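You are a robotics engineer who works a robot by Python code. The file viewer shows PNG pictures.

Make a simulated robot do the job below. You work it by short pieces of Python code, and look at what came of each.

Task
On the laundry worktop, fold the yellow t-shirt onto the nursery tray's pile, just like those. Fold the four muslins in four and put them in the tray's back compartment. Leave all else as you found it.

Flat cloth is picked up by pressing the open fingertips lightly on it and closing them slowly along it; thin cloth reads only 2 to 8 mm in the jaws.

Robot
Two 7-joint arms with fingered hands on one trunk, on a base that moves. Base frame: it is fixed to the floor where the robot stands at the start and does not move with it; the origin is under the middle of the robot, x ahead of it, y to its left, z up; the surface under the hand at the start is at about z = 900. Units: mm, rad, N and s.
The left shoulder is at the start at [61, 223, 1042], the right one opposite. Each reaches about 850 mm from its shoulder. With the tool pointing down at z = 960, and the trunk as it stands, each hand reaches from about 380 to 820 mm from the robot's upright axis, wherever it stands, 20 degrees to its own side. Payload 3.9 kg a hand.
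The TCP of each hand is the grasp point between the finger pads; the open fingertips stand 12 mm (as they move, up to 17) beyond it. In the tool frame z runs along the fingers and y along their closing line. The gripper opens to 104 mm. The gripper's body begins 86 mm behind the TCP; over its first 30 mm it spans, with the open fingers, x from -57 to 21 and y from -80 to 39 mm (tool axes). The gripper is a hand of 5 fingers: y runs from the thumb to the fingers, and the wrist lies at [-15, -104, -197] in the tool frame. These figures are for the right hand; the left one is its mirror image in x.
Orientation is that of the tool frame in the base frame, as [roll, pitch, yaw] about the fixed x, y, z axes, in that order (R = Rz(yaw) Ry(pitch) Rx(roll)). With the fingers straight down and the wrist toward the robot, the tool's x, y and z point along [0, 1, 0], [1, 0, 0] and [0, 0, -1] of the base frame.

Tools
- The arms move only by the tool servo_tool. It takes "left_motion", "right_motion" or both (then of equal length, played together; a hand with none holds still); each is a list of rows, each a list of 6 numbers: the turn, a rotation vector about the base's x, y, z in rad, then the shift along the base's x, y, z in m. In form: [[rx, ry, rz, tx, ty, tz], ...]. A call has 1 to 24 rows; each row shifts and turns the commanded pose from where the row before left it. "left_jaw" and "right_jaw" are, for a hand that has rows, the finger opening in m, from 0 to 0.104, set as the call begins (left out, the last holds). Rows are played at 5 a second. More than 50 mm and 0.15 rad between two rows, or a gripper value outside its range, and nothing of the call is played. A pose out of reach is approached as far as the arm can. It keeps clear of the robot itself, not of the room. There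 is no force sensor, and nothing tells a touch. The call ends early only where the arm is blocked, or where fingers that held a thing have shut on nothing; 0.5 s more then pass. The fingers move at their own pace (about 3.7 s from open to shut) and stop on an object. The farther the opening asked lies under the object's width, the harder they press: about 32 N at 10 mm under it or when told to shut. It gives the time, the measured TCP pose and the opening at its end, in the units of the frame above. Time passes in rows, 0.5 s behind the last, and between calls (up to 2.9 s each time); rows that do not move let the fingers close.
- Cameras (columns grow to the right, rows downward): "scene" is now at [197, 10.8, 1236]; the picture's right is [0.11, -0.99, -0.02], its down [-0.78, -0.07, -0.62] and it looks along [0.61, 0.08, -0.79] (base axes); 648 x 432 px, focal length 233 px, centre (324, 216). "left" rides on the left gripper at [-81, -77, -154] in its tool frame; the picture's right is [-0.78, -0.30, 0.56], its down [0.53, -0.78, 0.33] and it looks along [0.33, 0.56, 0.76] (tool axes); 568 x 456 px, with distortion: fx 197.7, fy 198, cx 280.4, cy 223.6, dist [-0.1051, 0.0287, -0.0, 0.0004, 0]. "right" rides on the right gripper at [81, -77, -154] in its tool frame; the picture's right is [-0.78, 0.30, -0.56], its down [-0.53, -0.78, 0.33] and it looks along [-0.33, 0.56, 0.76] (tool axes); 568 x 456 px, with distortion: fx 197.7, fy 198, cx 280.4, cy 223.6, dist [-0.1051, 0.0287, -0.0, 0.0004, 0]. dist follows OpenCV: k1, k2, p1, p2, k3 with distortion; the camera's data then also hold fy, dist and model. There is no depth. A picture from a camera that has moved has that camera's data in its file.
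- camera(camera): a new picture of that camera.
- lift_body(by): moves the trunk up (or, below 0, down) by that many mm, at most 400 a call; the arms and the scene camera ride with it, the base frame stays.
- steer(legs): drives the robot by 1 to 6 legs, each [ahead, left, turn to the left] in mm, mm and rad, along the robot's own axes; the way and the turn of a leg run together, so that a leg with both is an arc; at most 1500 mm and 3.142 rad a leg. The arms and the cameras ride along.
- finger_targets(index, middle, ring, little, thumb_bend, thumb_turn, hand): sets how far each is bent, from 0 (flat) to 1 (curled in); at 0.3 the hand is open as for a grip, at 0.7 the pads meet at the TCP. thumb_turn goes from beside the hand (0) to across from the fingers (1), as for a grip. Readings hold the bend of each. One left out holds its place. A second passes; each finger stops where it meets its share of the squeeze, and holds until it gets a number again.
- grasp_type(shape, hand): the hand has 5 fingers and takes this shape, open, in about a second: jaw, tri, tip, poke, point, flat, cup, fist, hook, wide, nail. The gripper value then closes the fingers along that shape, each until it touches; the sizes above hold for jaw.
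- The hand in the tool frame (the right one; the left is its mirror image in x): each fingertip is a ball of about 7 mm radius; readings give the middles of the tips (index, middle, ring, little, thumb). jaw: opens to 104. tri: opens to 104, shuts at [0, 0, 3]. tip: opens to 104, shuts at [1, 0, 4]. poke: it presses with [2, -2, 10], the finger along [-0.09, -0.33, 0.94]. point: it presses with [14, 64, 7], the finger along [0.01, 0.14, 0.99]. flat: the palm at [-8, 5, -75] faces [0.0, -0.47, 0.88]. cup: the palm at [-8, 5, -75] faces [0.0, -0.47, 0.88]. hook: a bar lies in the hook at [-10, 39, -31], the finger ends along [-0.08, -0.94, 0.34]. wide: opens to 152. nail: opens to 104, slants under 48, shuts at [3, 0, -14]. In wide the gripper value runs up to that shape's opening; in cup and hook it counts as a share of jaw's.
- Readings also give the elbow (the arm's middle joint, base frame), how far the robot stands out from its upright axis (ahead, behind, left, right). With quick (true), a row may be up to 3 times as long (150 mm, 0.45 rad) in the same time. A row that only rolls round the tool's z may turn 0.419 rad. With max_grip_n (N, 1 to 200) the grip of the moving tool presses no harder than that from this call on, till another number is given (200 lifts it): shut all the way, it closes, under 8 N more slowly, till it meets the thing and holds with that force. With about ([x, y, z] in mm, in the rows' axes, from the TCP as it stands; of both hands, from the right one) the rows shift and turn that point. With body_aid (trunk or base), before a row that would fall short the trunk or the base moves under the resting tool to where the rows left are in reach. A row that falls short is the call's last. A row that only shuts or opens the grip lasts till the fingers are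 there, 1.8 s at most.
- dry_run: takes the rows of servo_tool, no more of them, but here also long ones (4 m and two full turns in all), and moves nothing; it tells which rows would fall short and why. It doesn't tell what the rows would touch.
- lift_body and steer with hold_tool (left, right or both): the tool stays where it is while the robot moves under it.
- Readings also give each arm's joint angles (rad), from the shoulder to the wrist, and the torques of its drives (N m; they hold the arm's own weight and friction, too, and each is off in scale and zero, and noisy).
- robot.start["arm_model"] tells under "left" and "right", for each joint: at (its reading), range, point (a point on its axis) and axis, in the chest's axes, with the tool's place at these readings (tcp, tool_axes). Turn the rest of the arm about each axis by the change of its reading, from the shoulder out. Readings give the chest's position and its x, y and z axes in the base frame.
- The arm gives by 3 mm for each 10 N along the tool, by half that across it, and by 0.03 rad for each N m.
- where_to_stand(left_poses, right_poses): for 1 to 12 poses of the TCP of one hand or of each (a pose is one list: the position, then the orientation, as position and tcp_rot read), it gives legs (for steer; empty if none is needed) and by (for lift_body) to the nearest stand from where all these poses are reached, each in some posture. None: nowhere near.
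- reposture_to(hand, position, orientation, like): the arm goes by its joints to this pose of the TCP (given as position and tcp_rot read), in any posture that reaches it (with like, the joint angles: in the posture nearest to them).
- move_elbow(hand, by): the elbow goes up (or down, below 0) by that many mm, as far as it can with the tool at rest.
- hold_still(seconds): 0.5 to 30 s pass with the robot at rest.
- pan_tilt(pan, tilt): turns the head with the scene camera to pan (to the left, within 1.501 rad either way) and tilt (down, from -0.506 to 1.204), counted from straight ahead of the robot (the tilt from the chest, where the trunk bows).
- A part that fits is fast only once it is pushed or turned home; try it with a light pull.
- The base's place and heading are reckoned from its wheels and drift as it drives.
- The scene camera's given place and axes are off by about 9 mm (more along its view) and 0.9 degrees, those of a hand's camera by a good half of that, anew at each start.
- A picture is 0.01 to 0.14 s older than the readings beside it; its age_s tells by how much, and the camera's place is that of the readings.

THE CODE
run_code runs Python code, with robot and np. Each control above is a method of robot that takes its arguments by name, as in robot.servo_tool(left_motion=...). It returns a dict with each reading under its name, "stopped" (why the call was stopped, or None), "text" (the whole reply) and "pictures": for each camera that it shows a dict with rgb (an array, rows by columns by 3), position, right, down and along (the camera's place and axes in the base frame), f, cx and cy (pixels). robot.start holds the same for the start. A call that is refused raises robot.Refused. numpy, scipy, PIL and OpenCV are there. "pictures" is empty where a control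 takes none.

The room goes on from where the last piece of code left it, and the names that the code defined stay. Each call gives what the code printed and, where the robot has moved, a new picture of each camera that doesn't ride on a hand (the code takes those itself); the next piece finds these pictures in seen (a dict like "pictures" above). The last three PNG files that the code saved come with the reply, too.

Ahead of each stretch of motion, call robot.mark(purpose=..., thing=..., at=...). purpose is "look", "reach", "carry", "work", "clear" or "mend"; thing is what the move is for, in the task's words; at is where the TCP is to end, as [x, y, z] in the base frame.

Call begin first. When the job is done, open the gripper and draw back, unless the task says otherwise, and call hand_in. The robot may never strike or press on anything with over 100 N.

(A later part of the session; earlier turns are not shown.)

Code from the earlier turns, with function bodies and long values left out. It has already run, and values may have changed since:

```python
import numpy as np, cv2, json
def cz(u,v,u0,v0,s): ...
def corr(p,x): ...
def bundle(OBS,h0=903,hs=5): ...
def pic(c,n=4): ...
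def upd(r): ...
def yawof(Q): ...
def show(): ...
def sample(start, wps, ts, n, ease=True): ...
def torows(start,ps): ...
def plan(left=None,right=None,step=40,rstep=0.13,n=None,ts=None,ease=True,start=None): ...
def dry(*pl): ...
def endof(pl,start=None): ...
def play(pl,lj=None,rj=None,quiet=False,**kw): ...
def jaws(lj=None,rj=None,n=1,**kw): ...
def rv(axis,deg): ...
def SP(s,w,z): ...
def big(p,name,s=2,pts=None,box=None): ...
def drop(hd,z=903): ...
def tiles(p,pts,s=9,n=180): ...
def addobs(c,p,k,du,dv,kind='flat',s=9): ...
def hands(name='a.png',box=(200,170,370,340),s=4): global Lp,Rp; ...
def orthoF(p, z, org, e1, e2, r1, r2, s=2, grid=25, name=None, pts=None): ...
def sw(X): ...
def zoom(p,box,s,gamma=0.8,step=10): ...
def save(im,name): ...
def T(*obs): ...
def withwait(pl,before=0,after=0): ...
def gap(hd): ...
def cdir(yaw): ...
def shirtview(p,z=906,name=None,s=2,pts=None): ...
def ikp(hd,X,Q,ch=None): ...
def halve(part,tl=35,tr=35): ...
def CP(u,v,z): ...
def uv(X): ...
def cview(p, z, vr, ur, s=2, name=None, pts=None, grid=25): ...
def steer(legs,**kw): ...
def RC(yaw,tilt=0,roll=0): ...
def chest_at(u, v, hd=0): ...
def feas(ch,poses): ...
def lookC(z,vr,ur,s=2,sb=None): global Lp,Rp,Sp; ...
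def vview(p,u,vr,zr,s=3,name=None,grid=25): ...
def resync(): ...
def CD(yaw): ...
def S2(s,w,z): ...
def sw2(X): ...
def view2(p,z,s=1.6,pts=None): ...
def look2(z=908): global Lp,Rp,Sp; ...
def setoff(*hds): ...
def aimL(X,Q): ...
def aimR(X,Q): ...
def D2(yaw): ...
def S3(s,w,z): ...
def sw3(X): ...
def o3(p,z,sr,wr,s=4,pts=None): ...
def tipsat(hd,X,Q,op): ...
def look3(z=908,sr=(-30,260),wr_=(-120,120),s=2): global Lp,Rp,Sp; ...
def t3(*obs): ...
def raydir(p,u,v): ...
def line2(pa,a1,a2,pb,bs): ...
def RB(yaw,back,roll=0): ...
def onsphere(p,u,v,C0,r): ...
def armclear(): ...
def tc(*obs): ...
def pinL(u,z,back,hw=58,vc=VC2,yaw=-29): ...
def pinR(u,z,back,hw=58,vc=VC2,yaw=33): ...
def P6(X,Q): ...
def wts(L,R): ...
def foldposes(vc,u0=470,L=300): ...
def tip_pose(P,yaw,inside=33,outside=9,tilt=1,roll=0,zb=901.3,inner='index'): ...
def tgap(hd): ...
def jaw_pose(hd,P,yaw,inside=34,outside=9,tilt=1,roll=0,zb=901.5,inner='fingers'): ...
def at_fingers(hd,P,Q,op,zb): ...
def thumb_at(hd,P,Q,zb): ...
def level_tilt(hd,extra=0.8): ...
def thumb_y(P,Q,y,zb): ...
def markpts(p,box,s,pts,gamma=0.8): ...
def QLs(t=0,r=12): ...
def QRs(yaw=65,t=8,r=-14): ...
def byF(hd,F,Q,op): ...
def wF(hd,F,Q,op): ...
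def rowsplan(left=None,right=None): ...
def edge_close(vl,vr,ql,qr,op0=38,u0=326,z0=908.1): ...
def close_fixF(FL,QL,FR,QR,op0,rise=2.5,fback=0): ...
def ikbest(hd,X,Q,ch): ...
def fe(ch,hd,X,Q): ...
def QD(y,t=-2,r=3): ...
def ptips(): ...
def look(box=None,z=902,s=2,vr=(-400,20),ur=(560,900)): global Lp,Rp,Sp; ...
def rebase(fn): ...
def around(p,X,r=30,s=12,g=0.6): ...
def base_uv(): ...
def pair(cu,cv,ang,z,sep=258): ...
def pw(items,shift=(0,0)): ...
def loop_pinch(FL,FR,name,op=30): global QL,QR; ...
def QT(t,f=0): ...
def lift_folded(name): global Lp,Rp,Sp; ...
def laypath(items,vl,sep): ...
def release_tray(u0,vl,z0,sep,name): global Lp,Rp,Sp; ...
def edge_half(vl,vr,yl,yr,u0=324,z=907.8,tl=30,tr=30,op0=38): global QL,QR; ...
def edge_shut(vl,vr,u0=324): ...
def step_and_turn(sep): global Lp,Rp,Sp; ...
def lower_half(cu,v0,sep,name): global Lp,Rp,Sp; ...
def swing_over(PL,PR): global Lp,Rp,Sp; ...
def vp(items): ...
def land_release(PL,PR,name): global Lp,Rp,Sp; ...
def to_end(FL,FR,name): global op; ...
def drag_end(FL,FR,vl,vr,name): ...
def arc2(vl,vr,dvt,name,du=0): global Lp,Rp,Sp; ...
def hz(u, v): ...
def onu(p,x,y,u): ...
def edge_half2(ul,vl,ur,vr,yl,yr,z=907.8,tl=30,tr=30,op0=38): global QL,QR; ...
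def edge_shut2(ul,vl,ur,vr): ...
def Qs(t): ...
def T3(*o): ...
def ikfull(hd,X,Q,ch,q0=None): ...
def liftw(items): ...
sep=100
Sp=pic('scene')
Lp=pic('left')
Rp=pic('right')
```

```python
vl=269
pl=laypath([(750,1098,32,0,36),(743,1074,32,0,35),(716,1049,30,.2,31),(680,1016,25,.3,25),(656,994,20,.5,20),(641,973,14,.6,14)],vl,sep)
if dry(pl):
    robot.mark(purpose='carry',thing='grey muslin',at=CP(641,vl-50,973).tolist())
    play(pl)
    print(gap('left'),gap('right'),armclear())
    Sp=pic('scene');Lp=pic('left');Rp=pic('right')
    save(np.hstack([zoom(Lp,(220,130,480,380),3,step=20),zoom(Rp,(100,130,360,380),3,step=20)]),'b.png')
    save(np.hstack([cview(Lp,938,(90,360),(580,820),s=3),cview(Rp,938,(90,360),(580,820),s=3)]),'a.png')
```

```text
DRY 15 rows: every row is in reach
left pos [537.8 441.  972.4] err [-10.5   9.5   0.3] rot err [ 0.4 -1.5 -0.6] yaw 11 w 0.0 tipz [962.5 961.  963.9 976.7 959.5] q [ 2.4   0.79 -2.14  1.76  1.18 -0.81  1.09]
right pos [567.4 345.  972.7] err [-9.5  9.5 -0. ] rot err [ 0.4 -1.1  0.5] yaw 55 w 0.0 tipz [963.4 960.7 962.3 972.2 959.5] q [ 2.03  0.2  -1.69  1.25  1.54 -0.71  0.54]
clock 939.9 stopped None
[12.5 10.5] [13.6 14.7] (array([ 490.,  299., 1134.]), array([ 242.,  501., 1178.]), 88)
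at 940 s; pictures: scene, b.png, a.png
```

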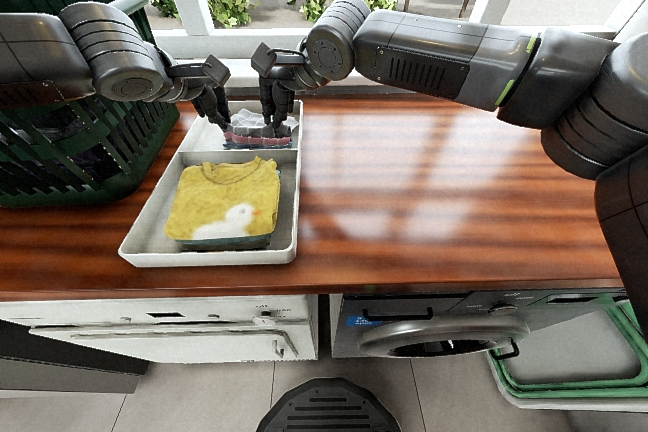

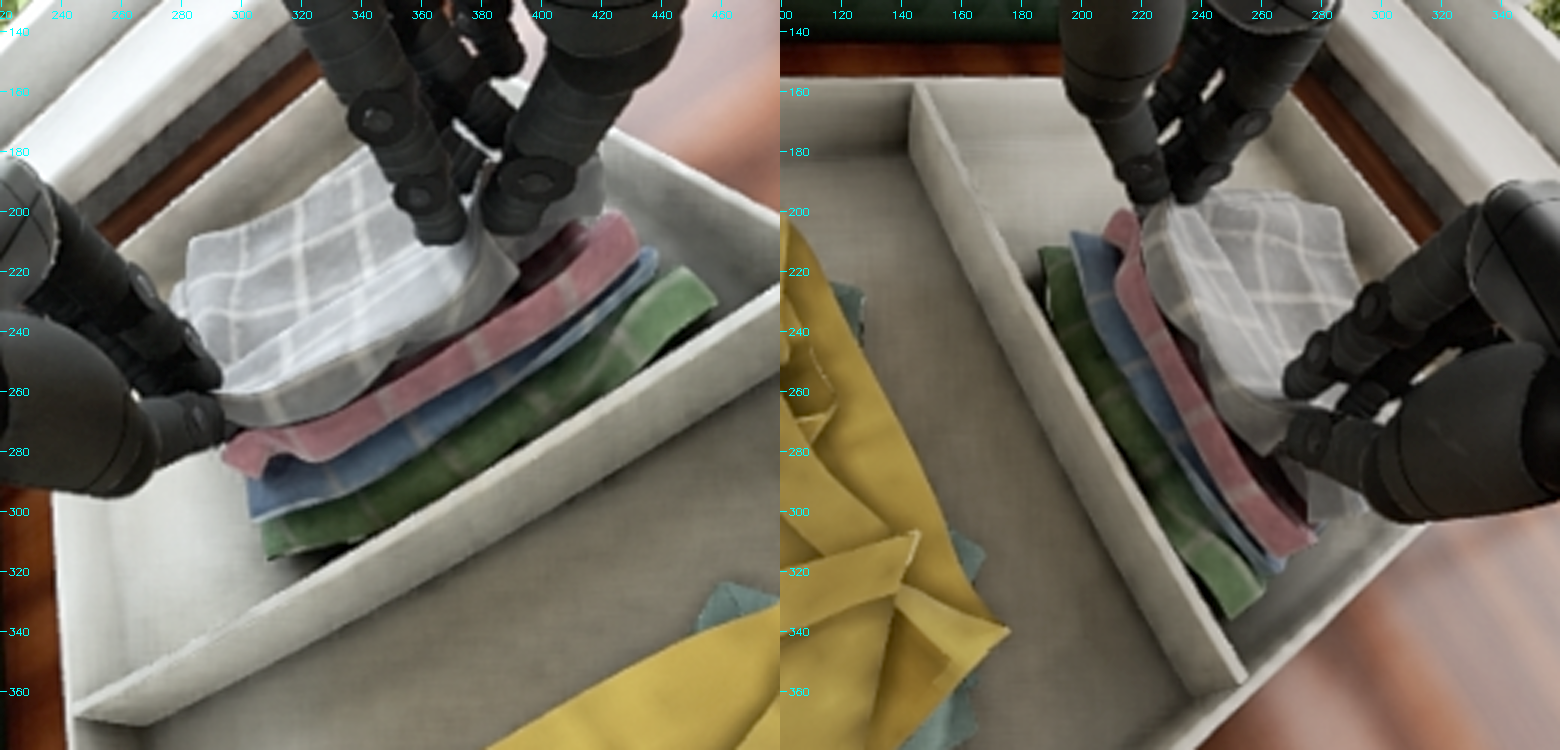

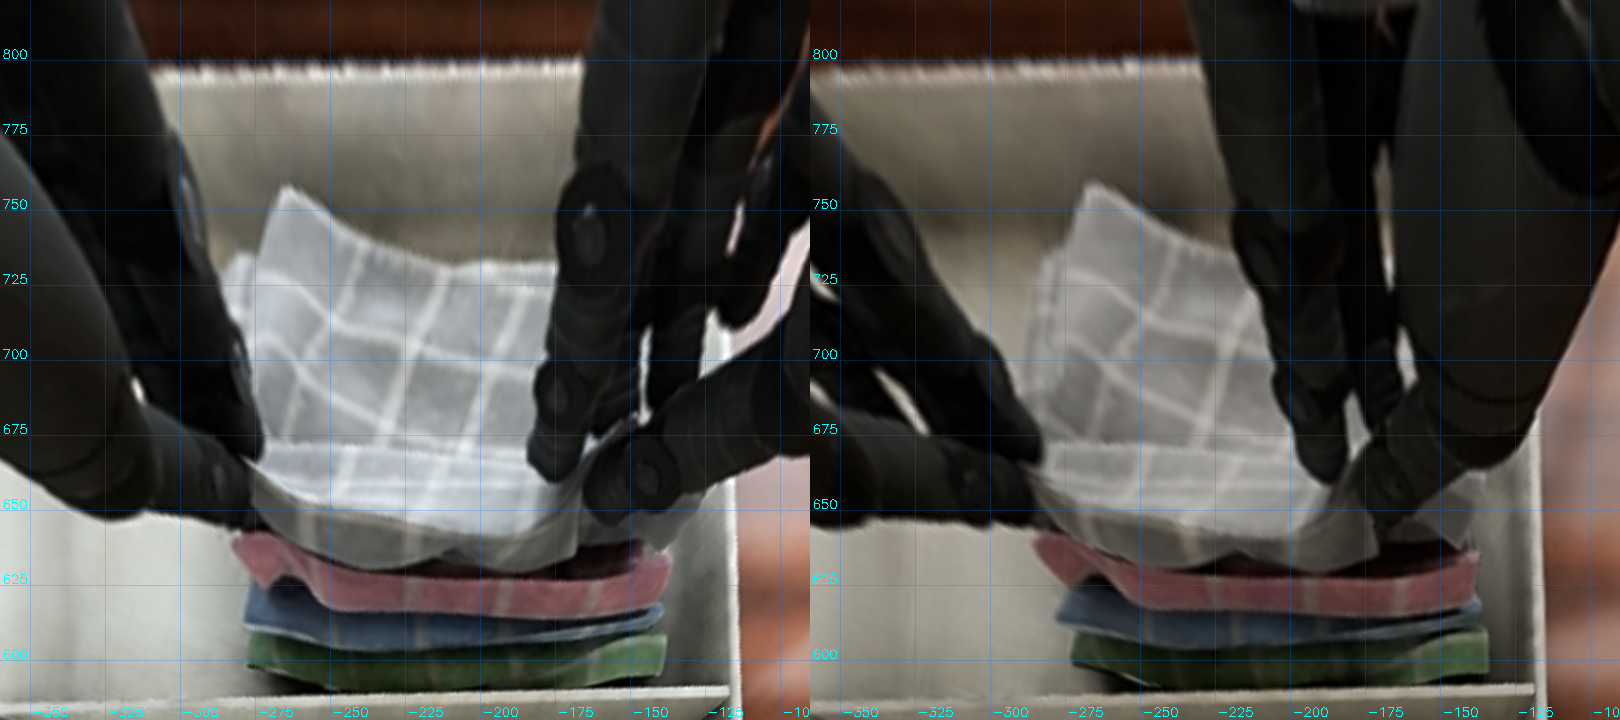

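```python
save(zoom(Sp,(190,80,320,170),9,step=10),'a.png')
save(np.hstack([zoom(Lp,(260,150,440,300),4.4,step=10),zoom(Rp,(190,170,330,320),4.4,step=10)]),'b.png')
print('far-left corner',tc((Lp,283,209),(Rp,286,199)))
print('lower far-left',tc((Lp,278,226),(Rp,269,193)))
print('near edge mid',tc((Lp,392,220),(Rp,260,281)))
```

```text
far-left corner ([754.0, 264.0, 942.0], array([0.7, 0.7]))
lower far-left ([725.0, 278.0, 944.0], array([0.5, 0.5]))
near edge mid ([630.0, 170.0, 946.0], array([0.3, 0.3]))
at 940 s; pictures: a.png, b.png
```

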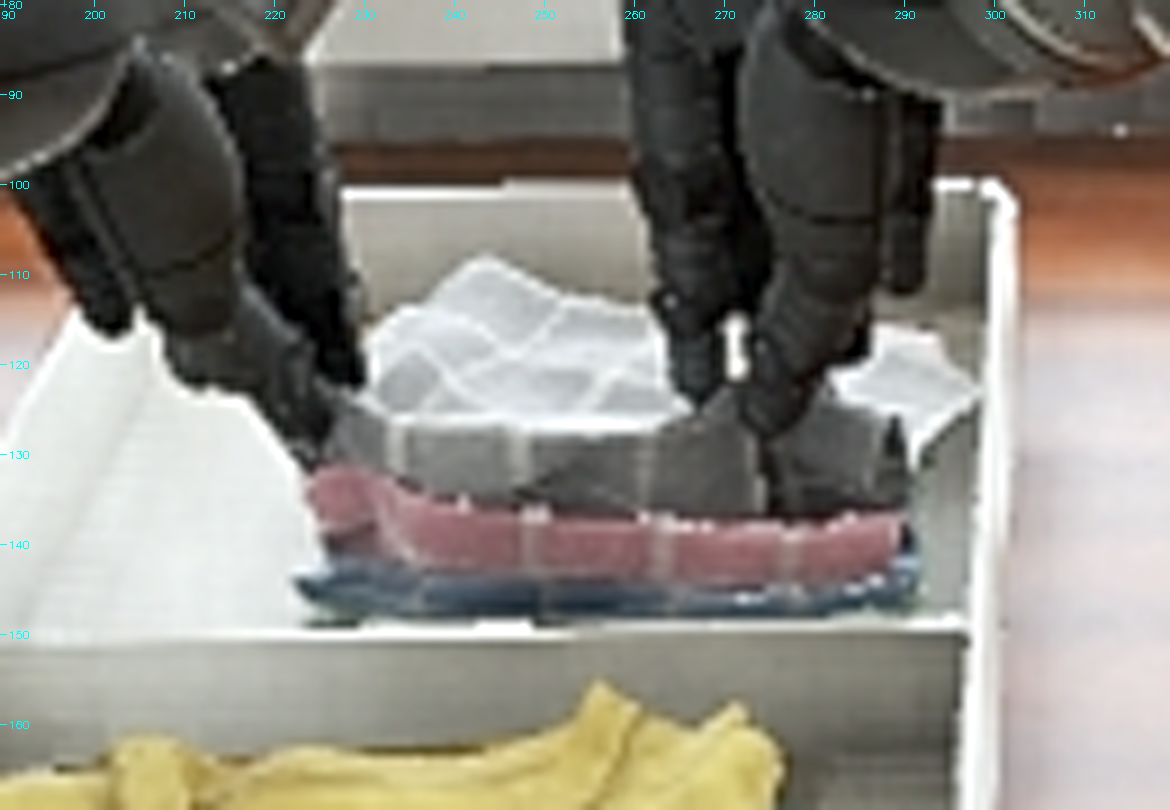

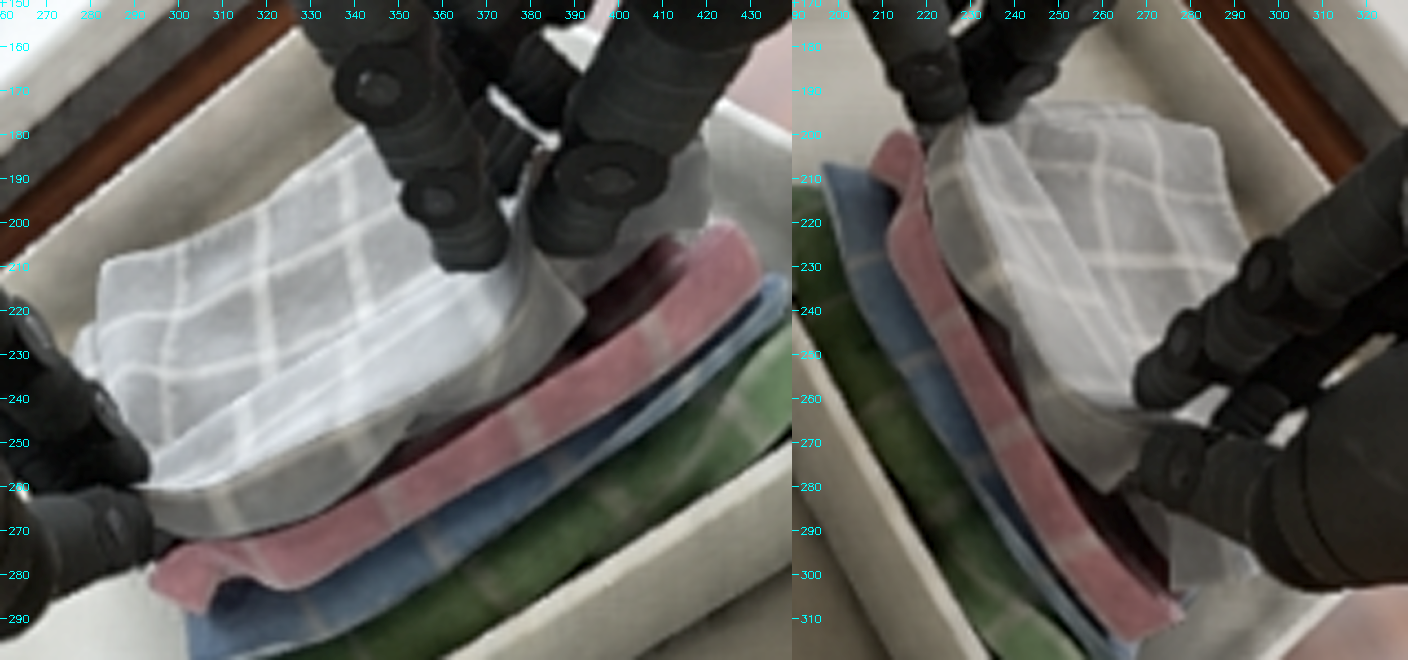

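```python
release_tray(639,vl-1,973,sep,'grey muslin')
```

```text
DRY 8 rows: every row is in reach
left pos [ 546.   419.6 1064.8] err [-10.7   9.5   0.7] rot err [ 0.4 -1.5 -0.3] yaw 11 w 21.6 tipz [1057.7 1059.5 1062.7 1075.  1051.3] q [ 2.53  0.7  -2.07  1.62  1.44 -0.92  0.92]
right pos [ 583.   296.7 1065.5] err [-10.1   9.2   0.8] rot err [ 0.6 -0.8  0.3] yaw 55 w 20.8 tipz [1060.  1056.9 1059.2 1069.4 1051.2] q [ 2.14  0.28 -1.56  1.21  1.71 -0.89  0.36]
clock 942.2 stopped None
[34.7 35.4] [34.8 34.9] (array([ 492.,  276., 1227.]), array([ 238.,  475., 1217.]), 139)
at 942 s; pictures: scene, b.png, a.png
```

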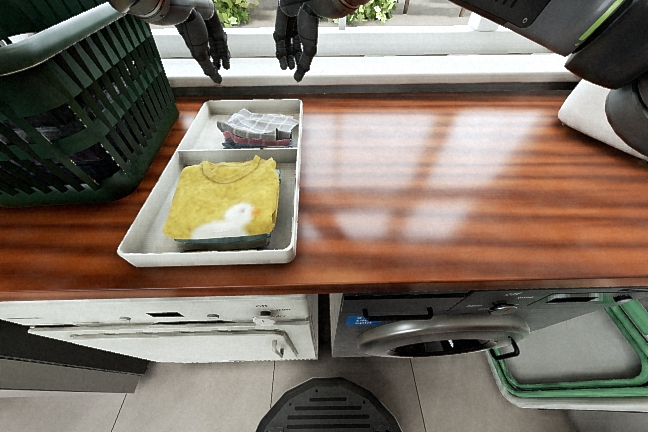

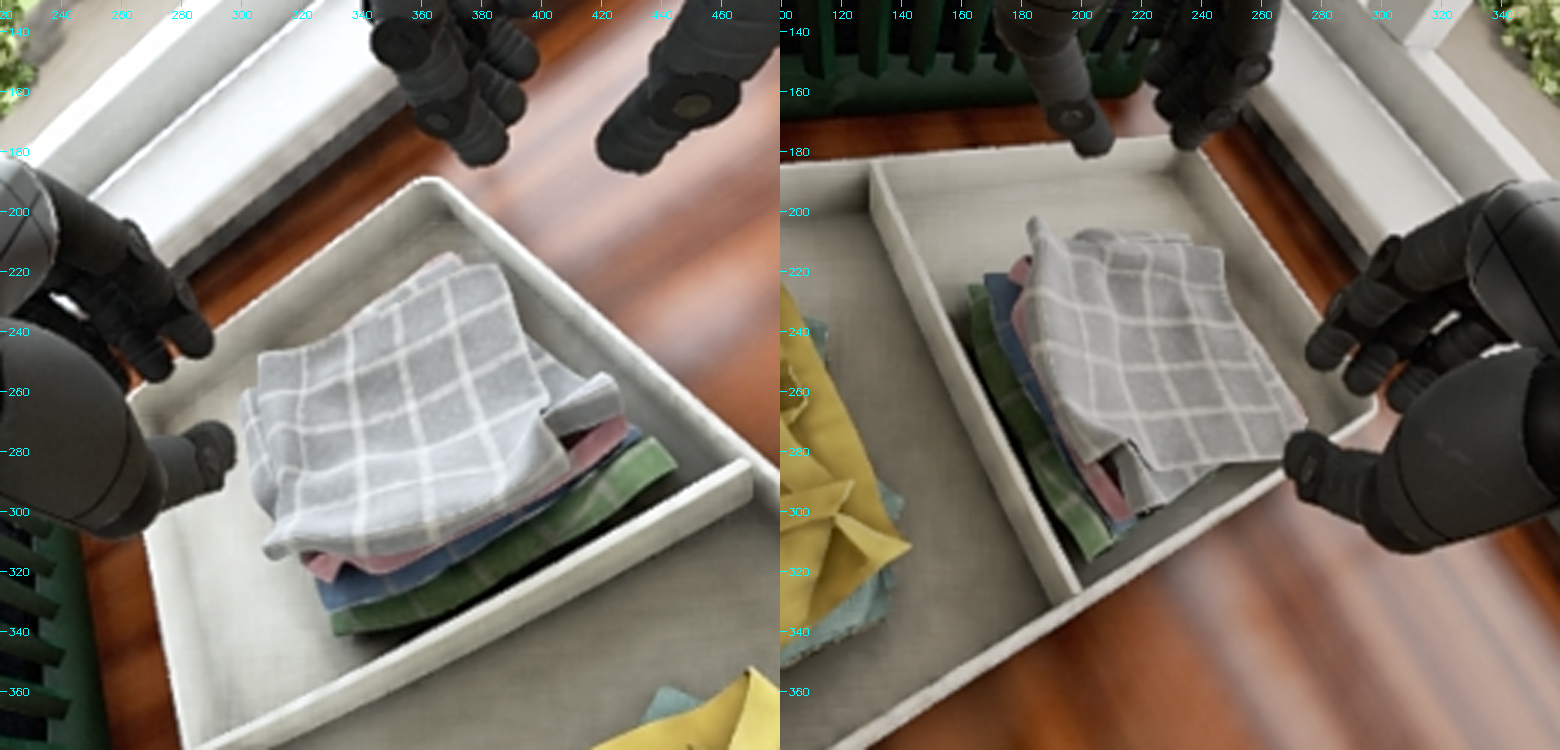

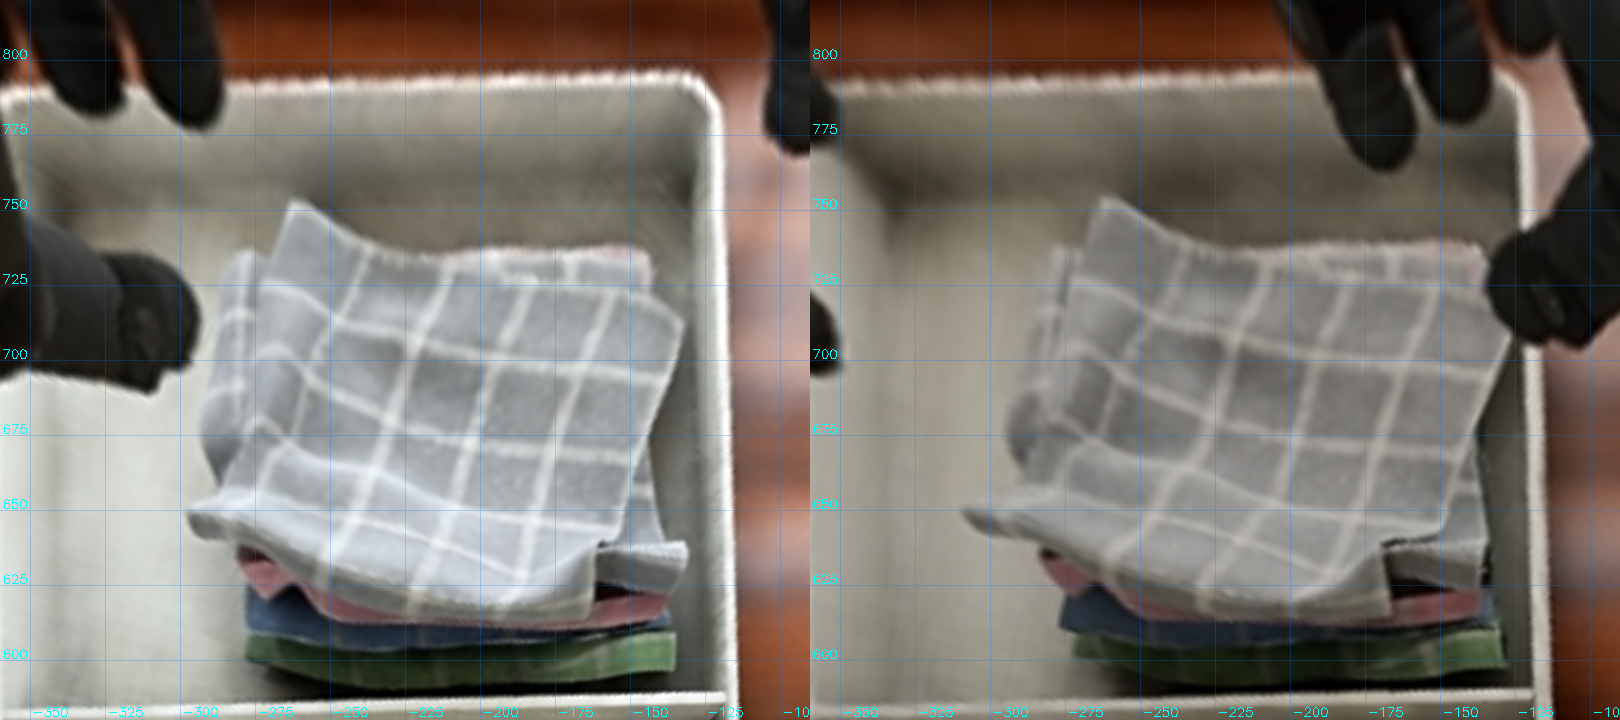

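```python
save(zoom(Lp,(290,200,460,350),7,step=10),'a.png')
save(zoom(Rp,(150,190,300,330),7,step=10),'b.png')
save(zoom(Sp,(190,85,320,165),9,step=10),'c.png')
print('near-left tip',tc((Lp,307.5,312),(Rp,183.5,202)))
print('far-left',tc((Lp,306,247.5),(Rp,247,212)))
print('near-right inner',tc((Lp,423,254),(Rp,222,301)))
print('near-right outer',tc((Lp,410,286),(Rp,202,284)))
print('top far-right',tc((Lp,385,217.5),(Sp,298.5,123)))
```

```text
near-left tip ([630.0, 279.0, 978.0], array([0.5, 0.5]))
far-left ([752.0, 261.0, 944.0], array([1.2, 1.2]))
near-right inner ([628.0, 133.0, 954.0], array([3.5, 3.5]))
near-right outer ([612.0, 165.0, 947.0], array([1.1, 1.1]))
top far-right ([737.0, 127.0, 908.0], array([1.2, 1.2]))
at 942 s; pictures: a.png, b.png, c.png
```

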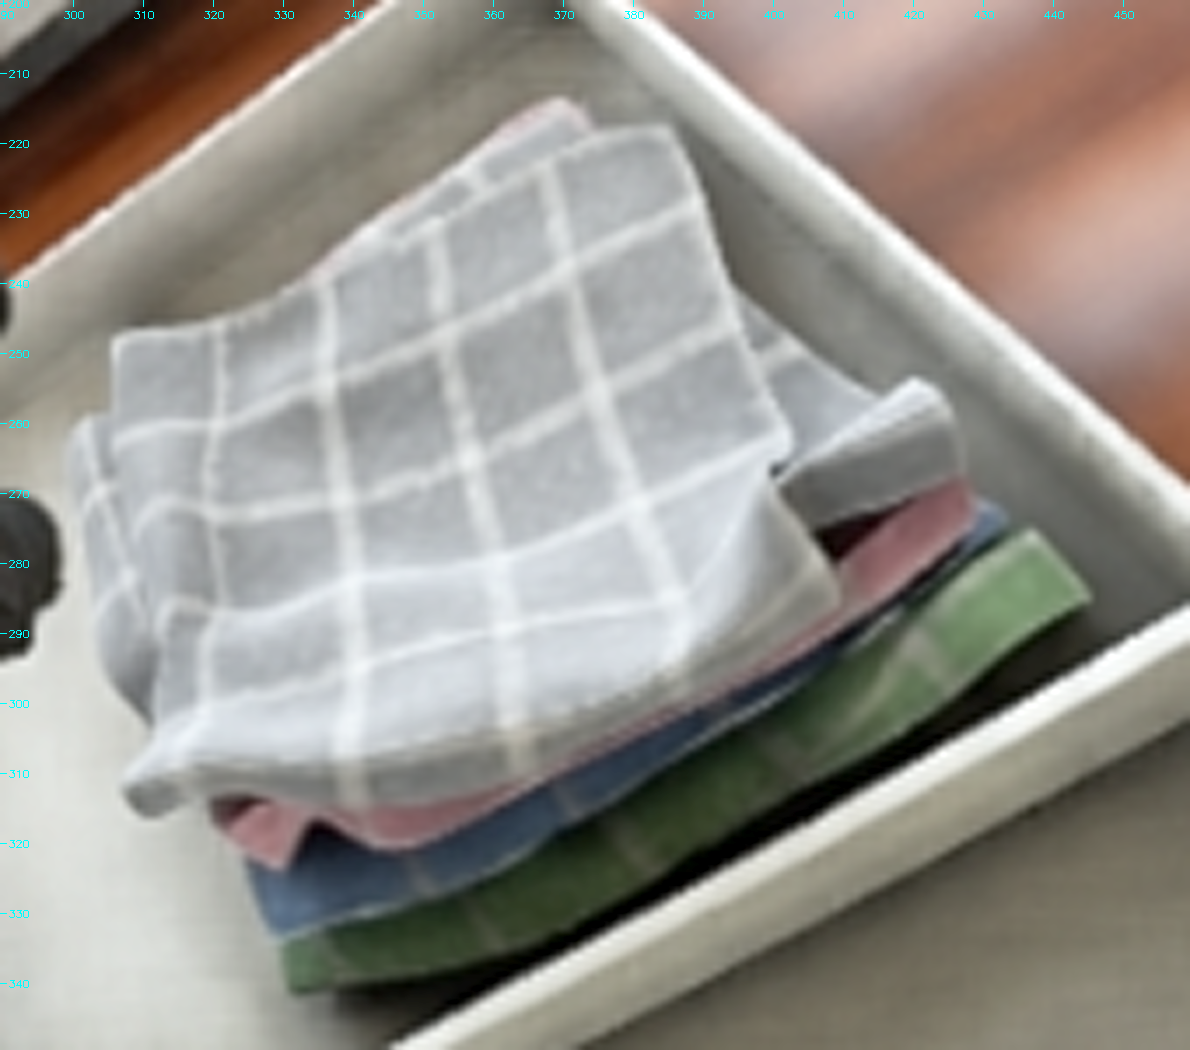

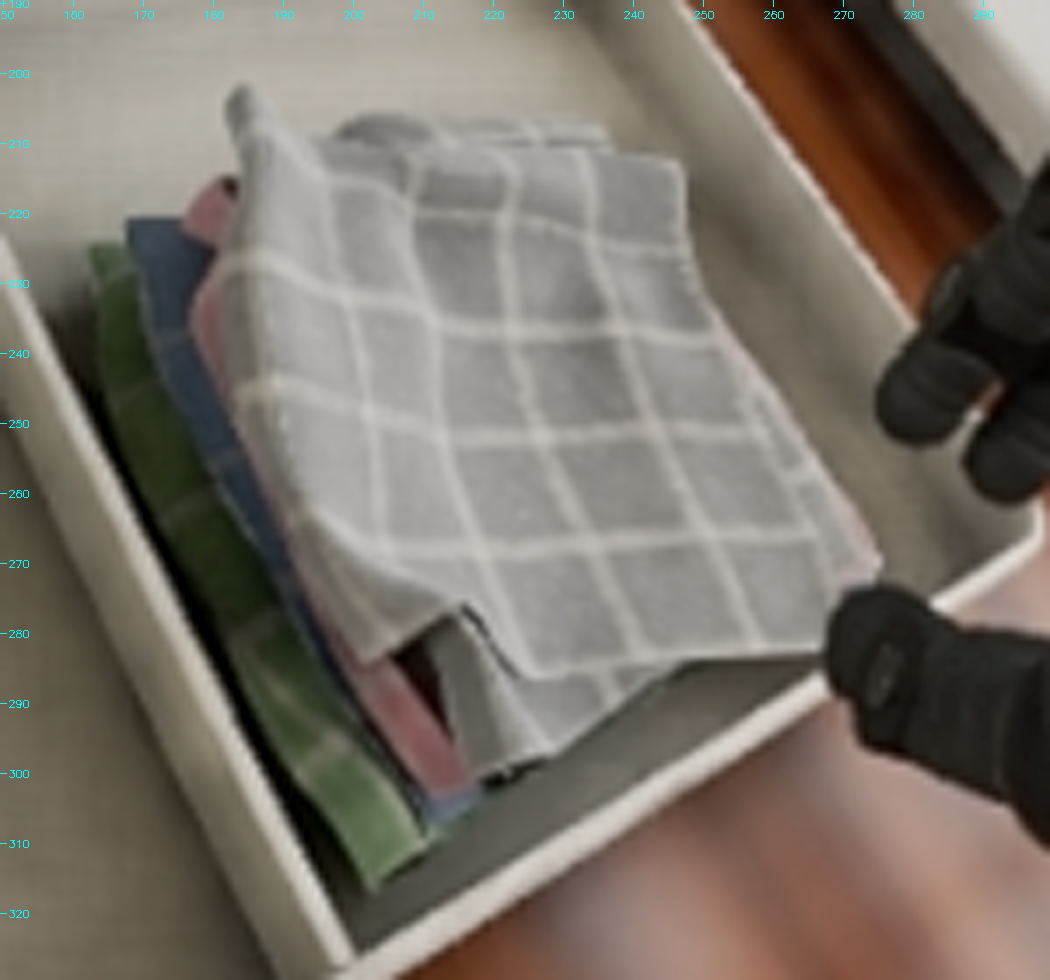

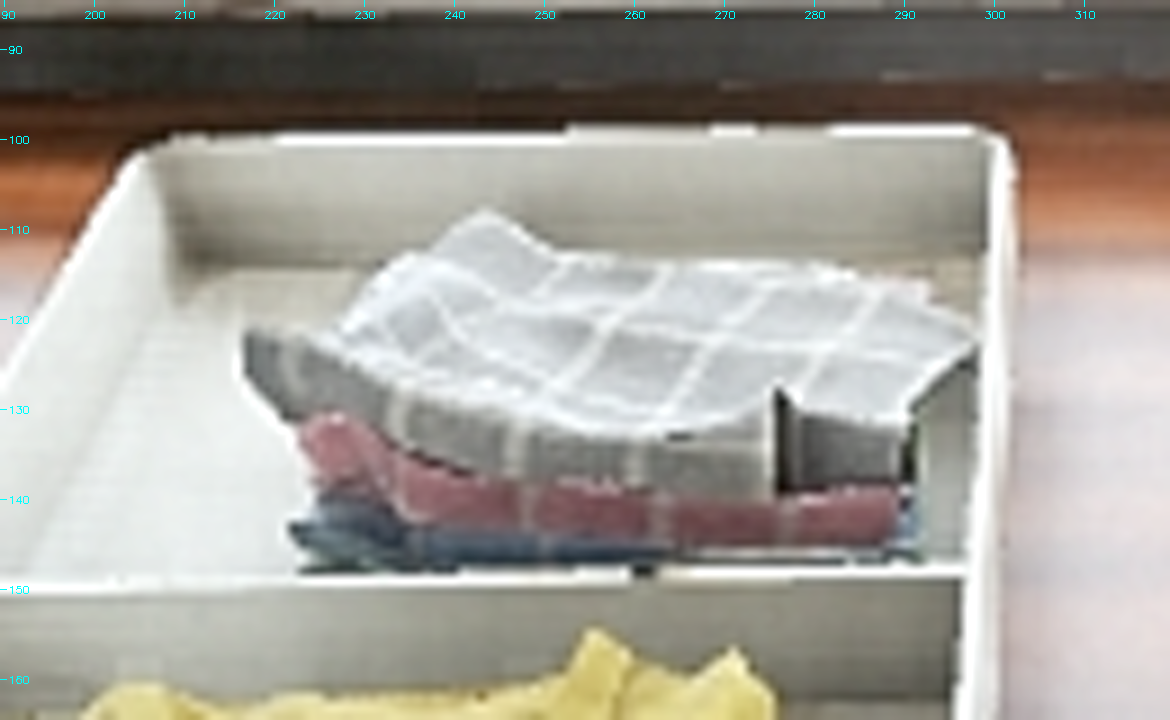

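```python
Lw=[(CP(600,232,1105),RC(-5,14,0)),(CP(500,222,1140),RC(-5,14,0))]
Rw=[(CP(600,70,1105),RC(32,14,5)),(CP(500,0,1140),RC(20,14,0))]
pl=plan(left=Lw,right=Rw,step=22)
if dry(pl):
    robot.mark(purpose='clear',thing='nursery tray',at=CP(500,222,1140).tolist())
    play(pl,lj=90,rj=90)
    print(gap('left'),gap('right'),armclear())
    Sp=pic('scene');Lp=pic('left');Rp=pic('right')
    save(np.hstack([zoom(Lp,(160,100,520,456),2.2,step=20),zoom(Rp,(60,100,420,456),2.2,step=20)]),'b.png')
    save(np.hstack([cview(Lp,938,(80,380),(330,820),s=2),cview(Rp,938,(80,380),(330,820),s=2)]),'a.png')
```

```text
DRY 11 rows: every row is in reach
left pos [ 406.1  364.4 1139.9] err [-10.3   9.5  -0.1] rot err [ 0.5 -1.4 -0.3] yaw 11 w 88.8 tipz [1143.2 1142.9 1147.6 1162.1 1116.1] q [ 2.68  0.88 -1.76  1.97  1.52 -1.33  1.04]
right pos [ 469.4  151.4 1140.2] err [-10.    9.4   0.2] rot err [-0.1 -1.3  0.4] yaw 37 w 90.4 tipz [1142.8 1142.2 1146.9 1162.7 1116.8] q [ 2.58  0.6  -1.66  1.87  1.56 -1.21  1.02]
clock 945.4 stopped None
[104.5 104.9] [104.4 104.5] (array([ 342.,  263., 1302.]), array([ 181.,  518., 1218.]), 252)
at 945 s; pictures: scene, b.png, a.png
```

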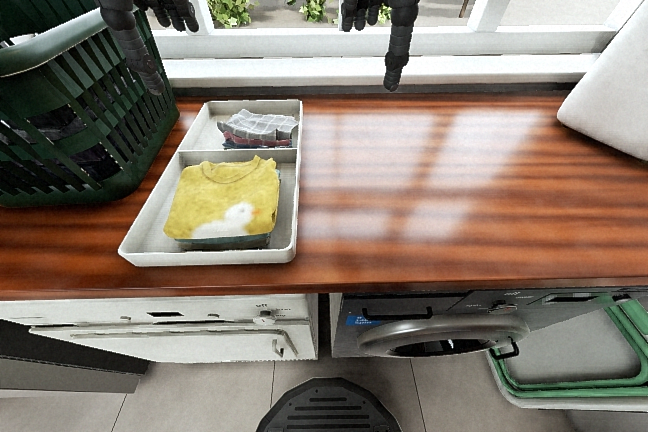

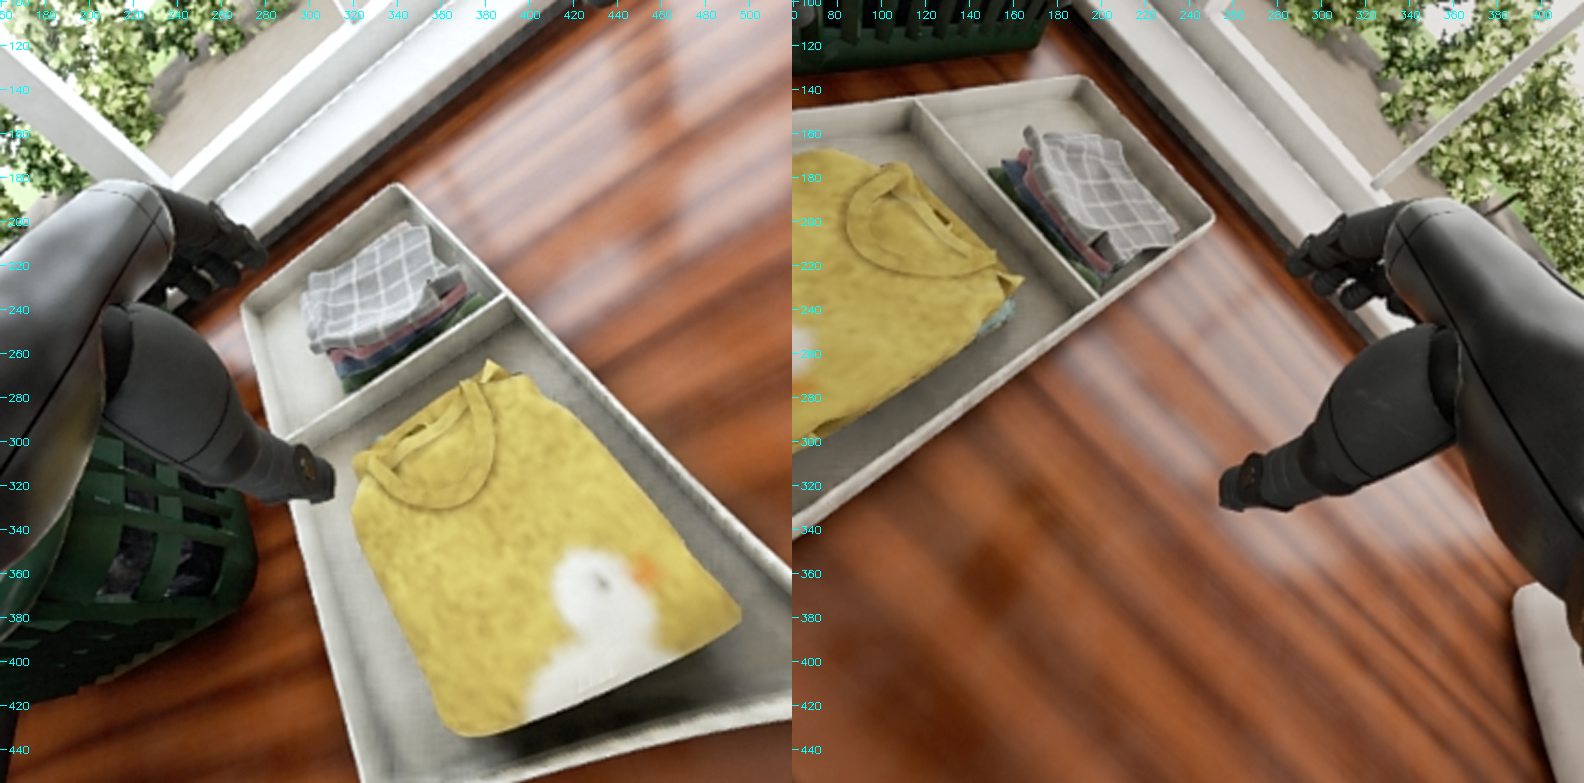

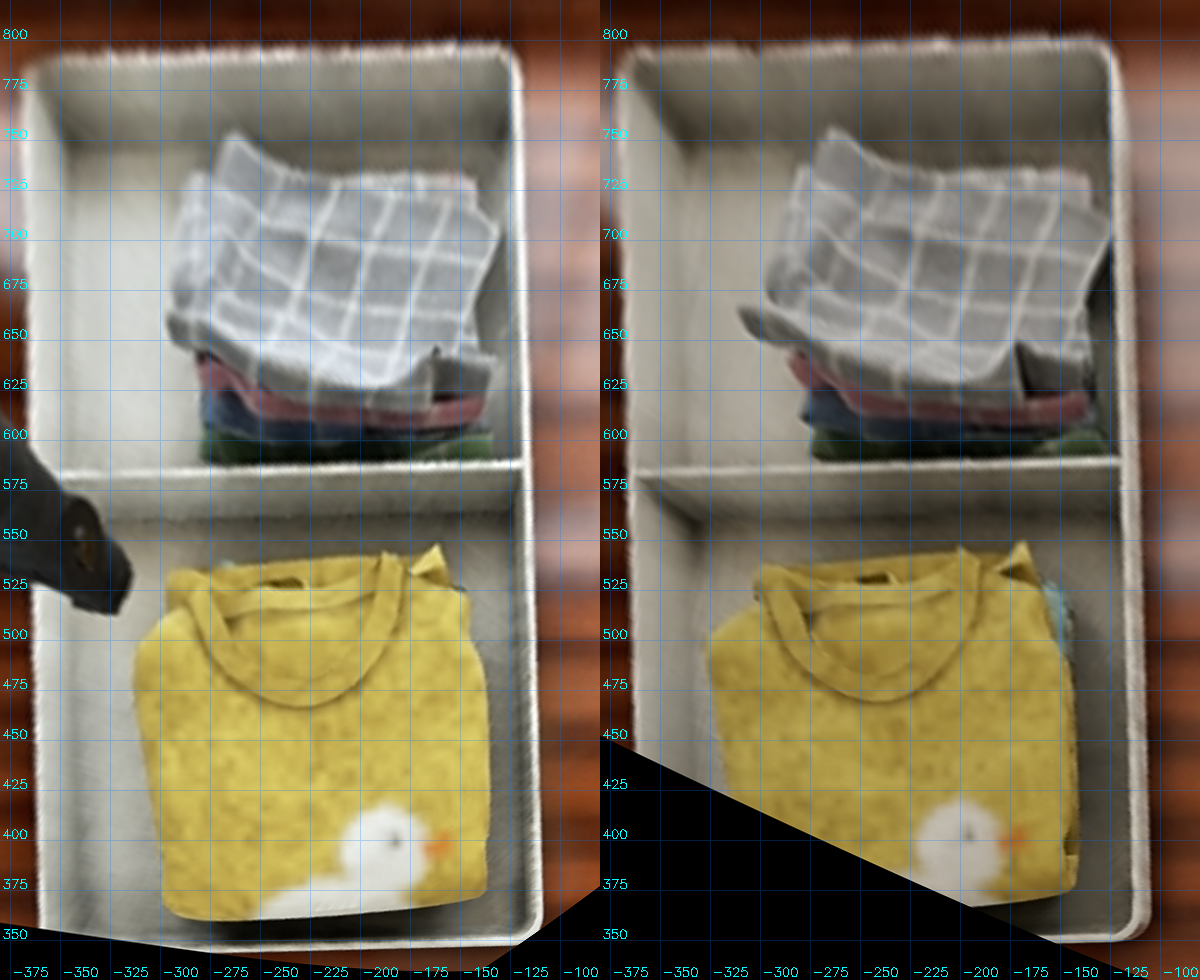

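```python
from PIL import Image
s0=robot.start['pictures']['scene']['rgb']
save(np.vstack([np.array(Image.fromarray(np.asarray(s0,np.uint8)).resize((1134,756),Image.LANCZOS)),np.array(Image.fromarray(np.clip(Sp['rgb'],0,255).astype(np.uint8)).resize((1134,756),Image.LANCZOS))]),'c.png')
save(np.hstack([zoom(Lp,(285,190,390,285),8,step=10),zoom(Rp,(140,145,245,240),8,step=10)]),'a.png')
print('top far-right',tc((Lp,353.5,202),(Rp,233.5,211)))
print('lower far-right',tc((Lp,343,200),(Rp,235,203)))
```

```text
top far-right ([727.0, 127.0, 918.0], array([1., 1.]))
lower far-right ([754.0, 143.0, 918.0], array([0.1, 0.1]))
at 945 s; pictures: c.png, a.png
```

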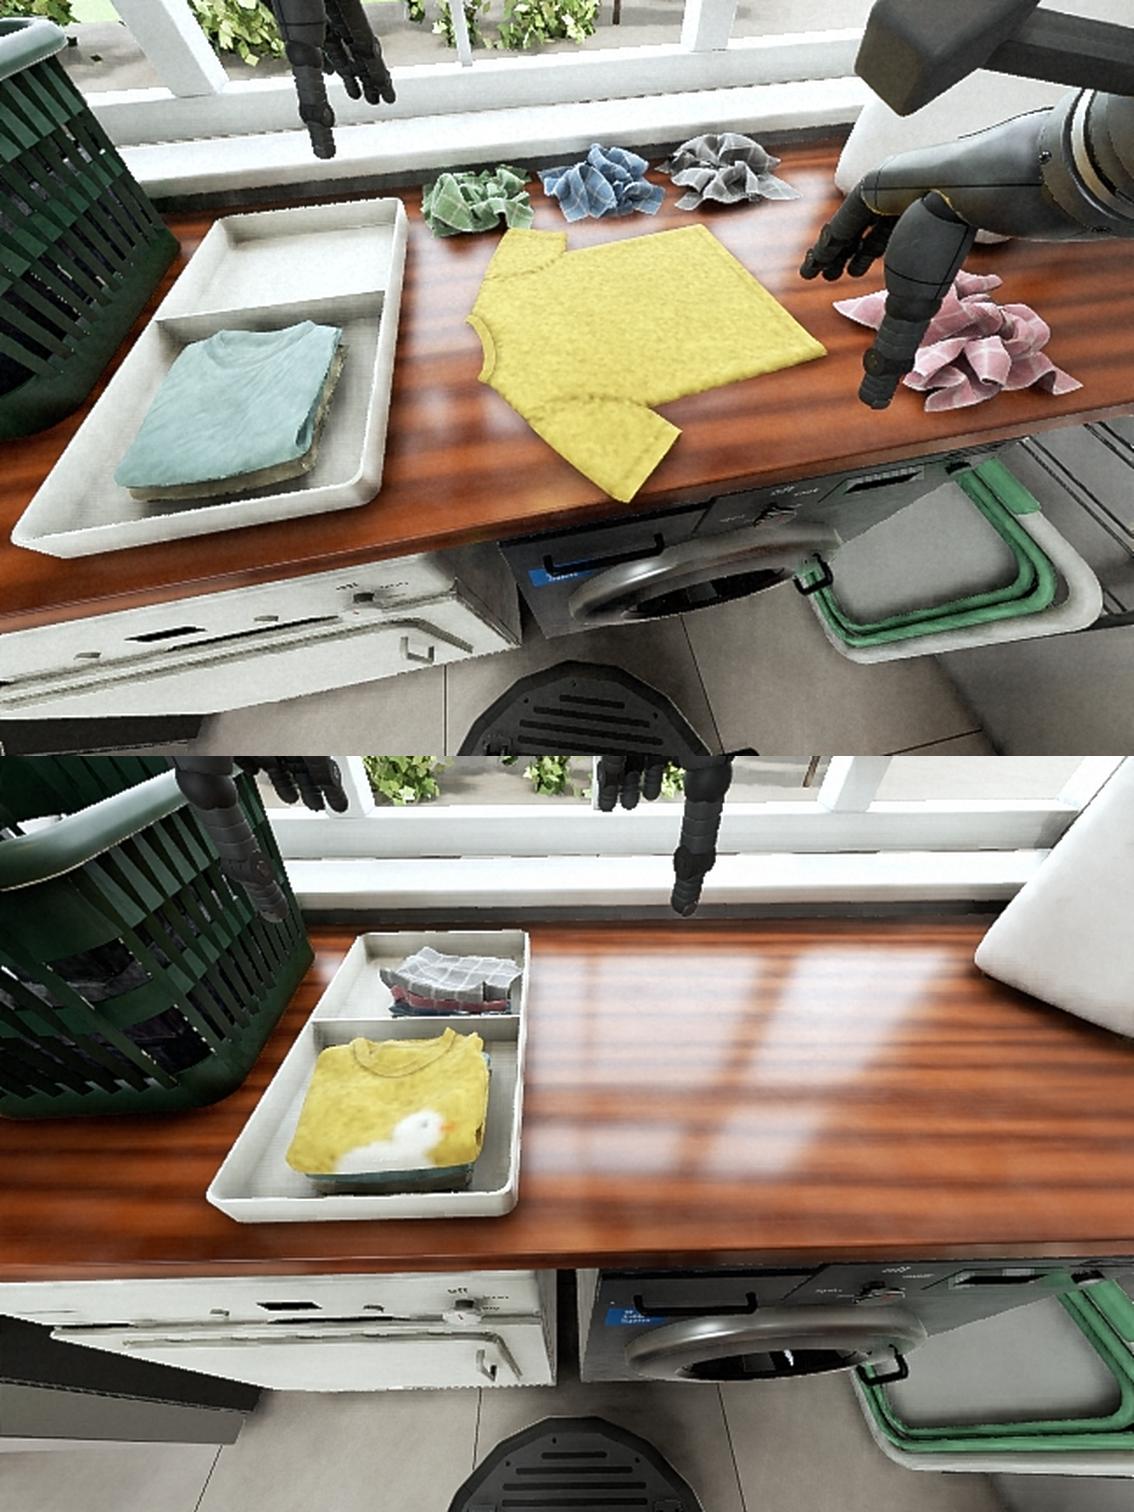

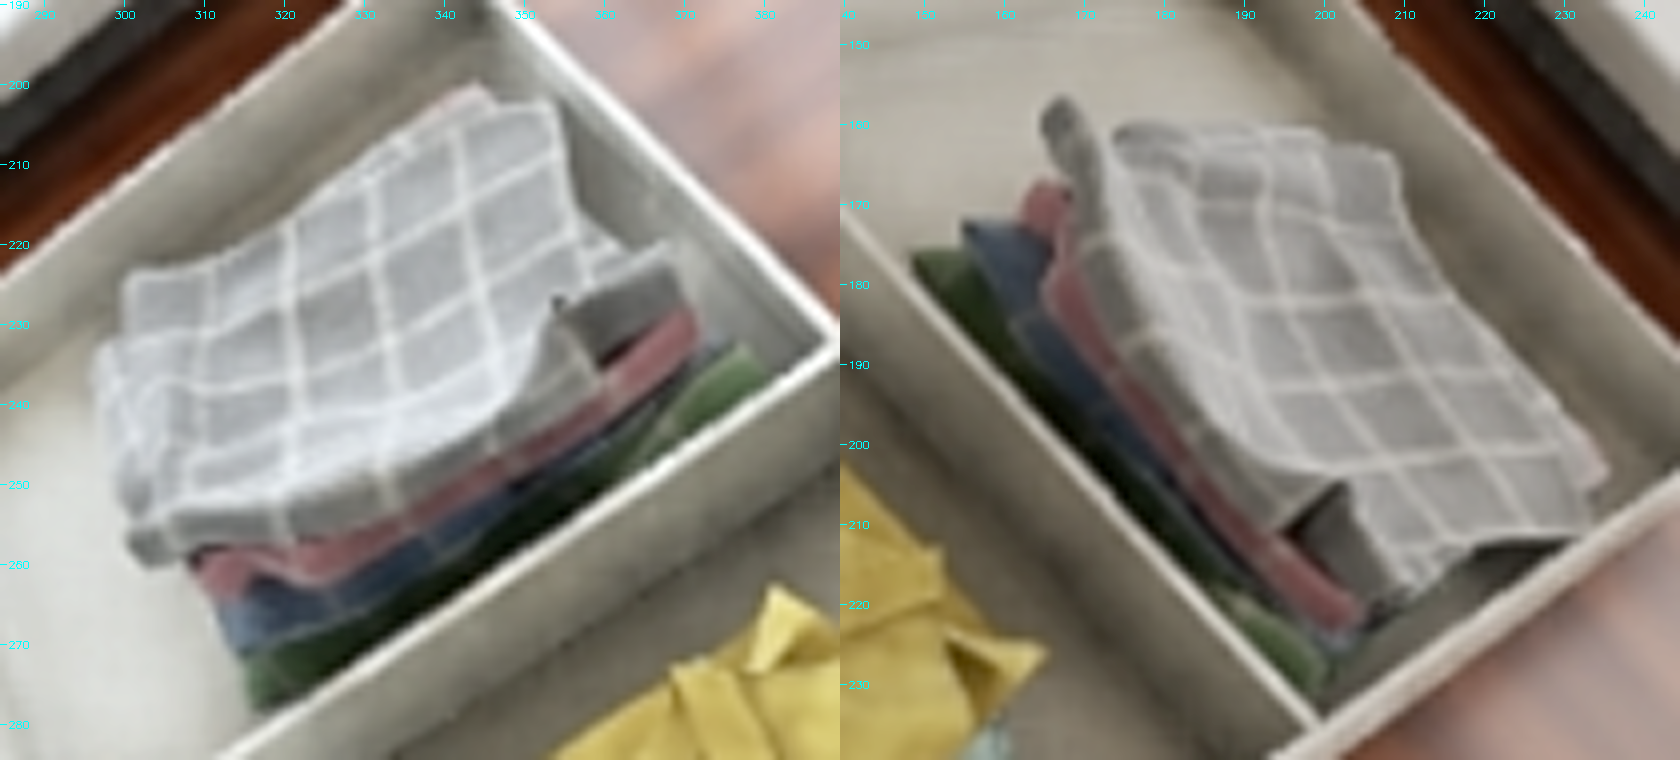

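Request:
hand_in()

```text
Handed in.
```

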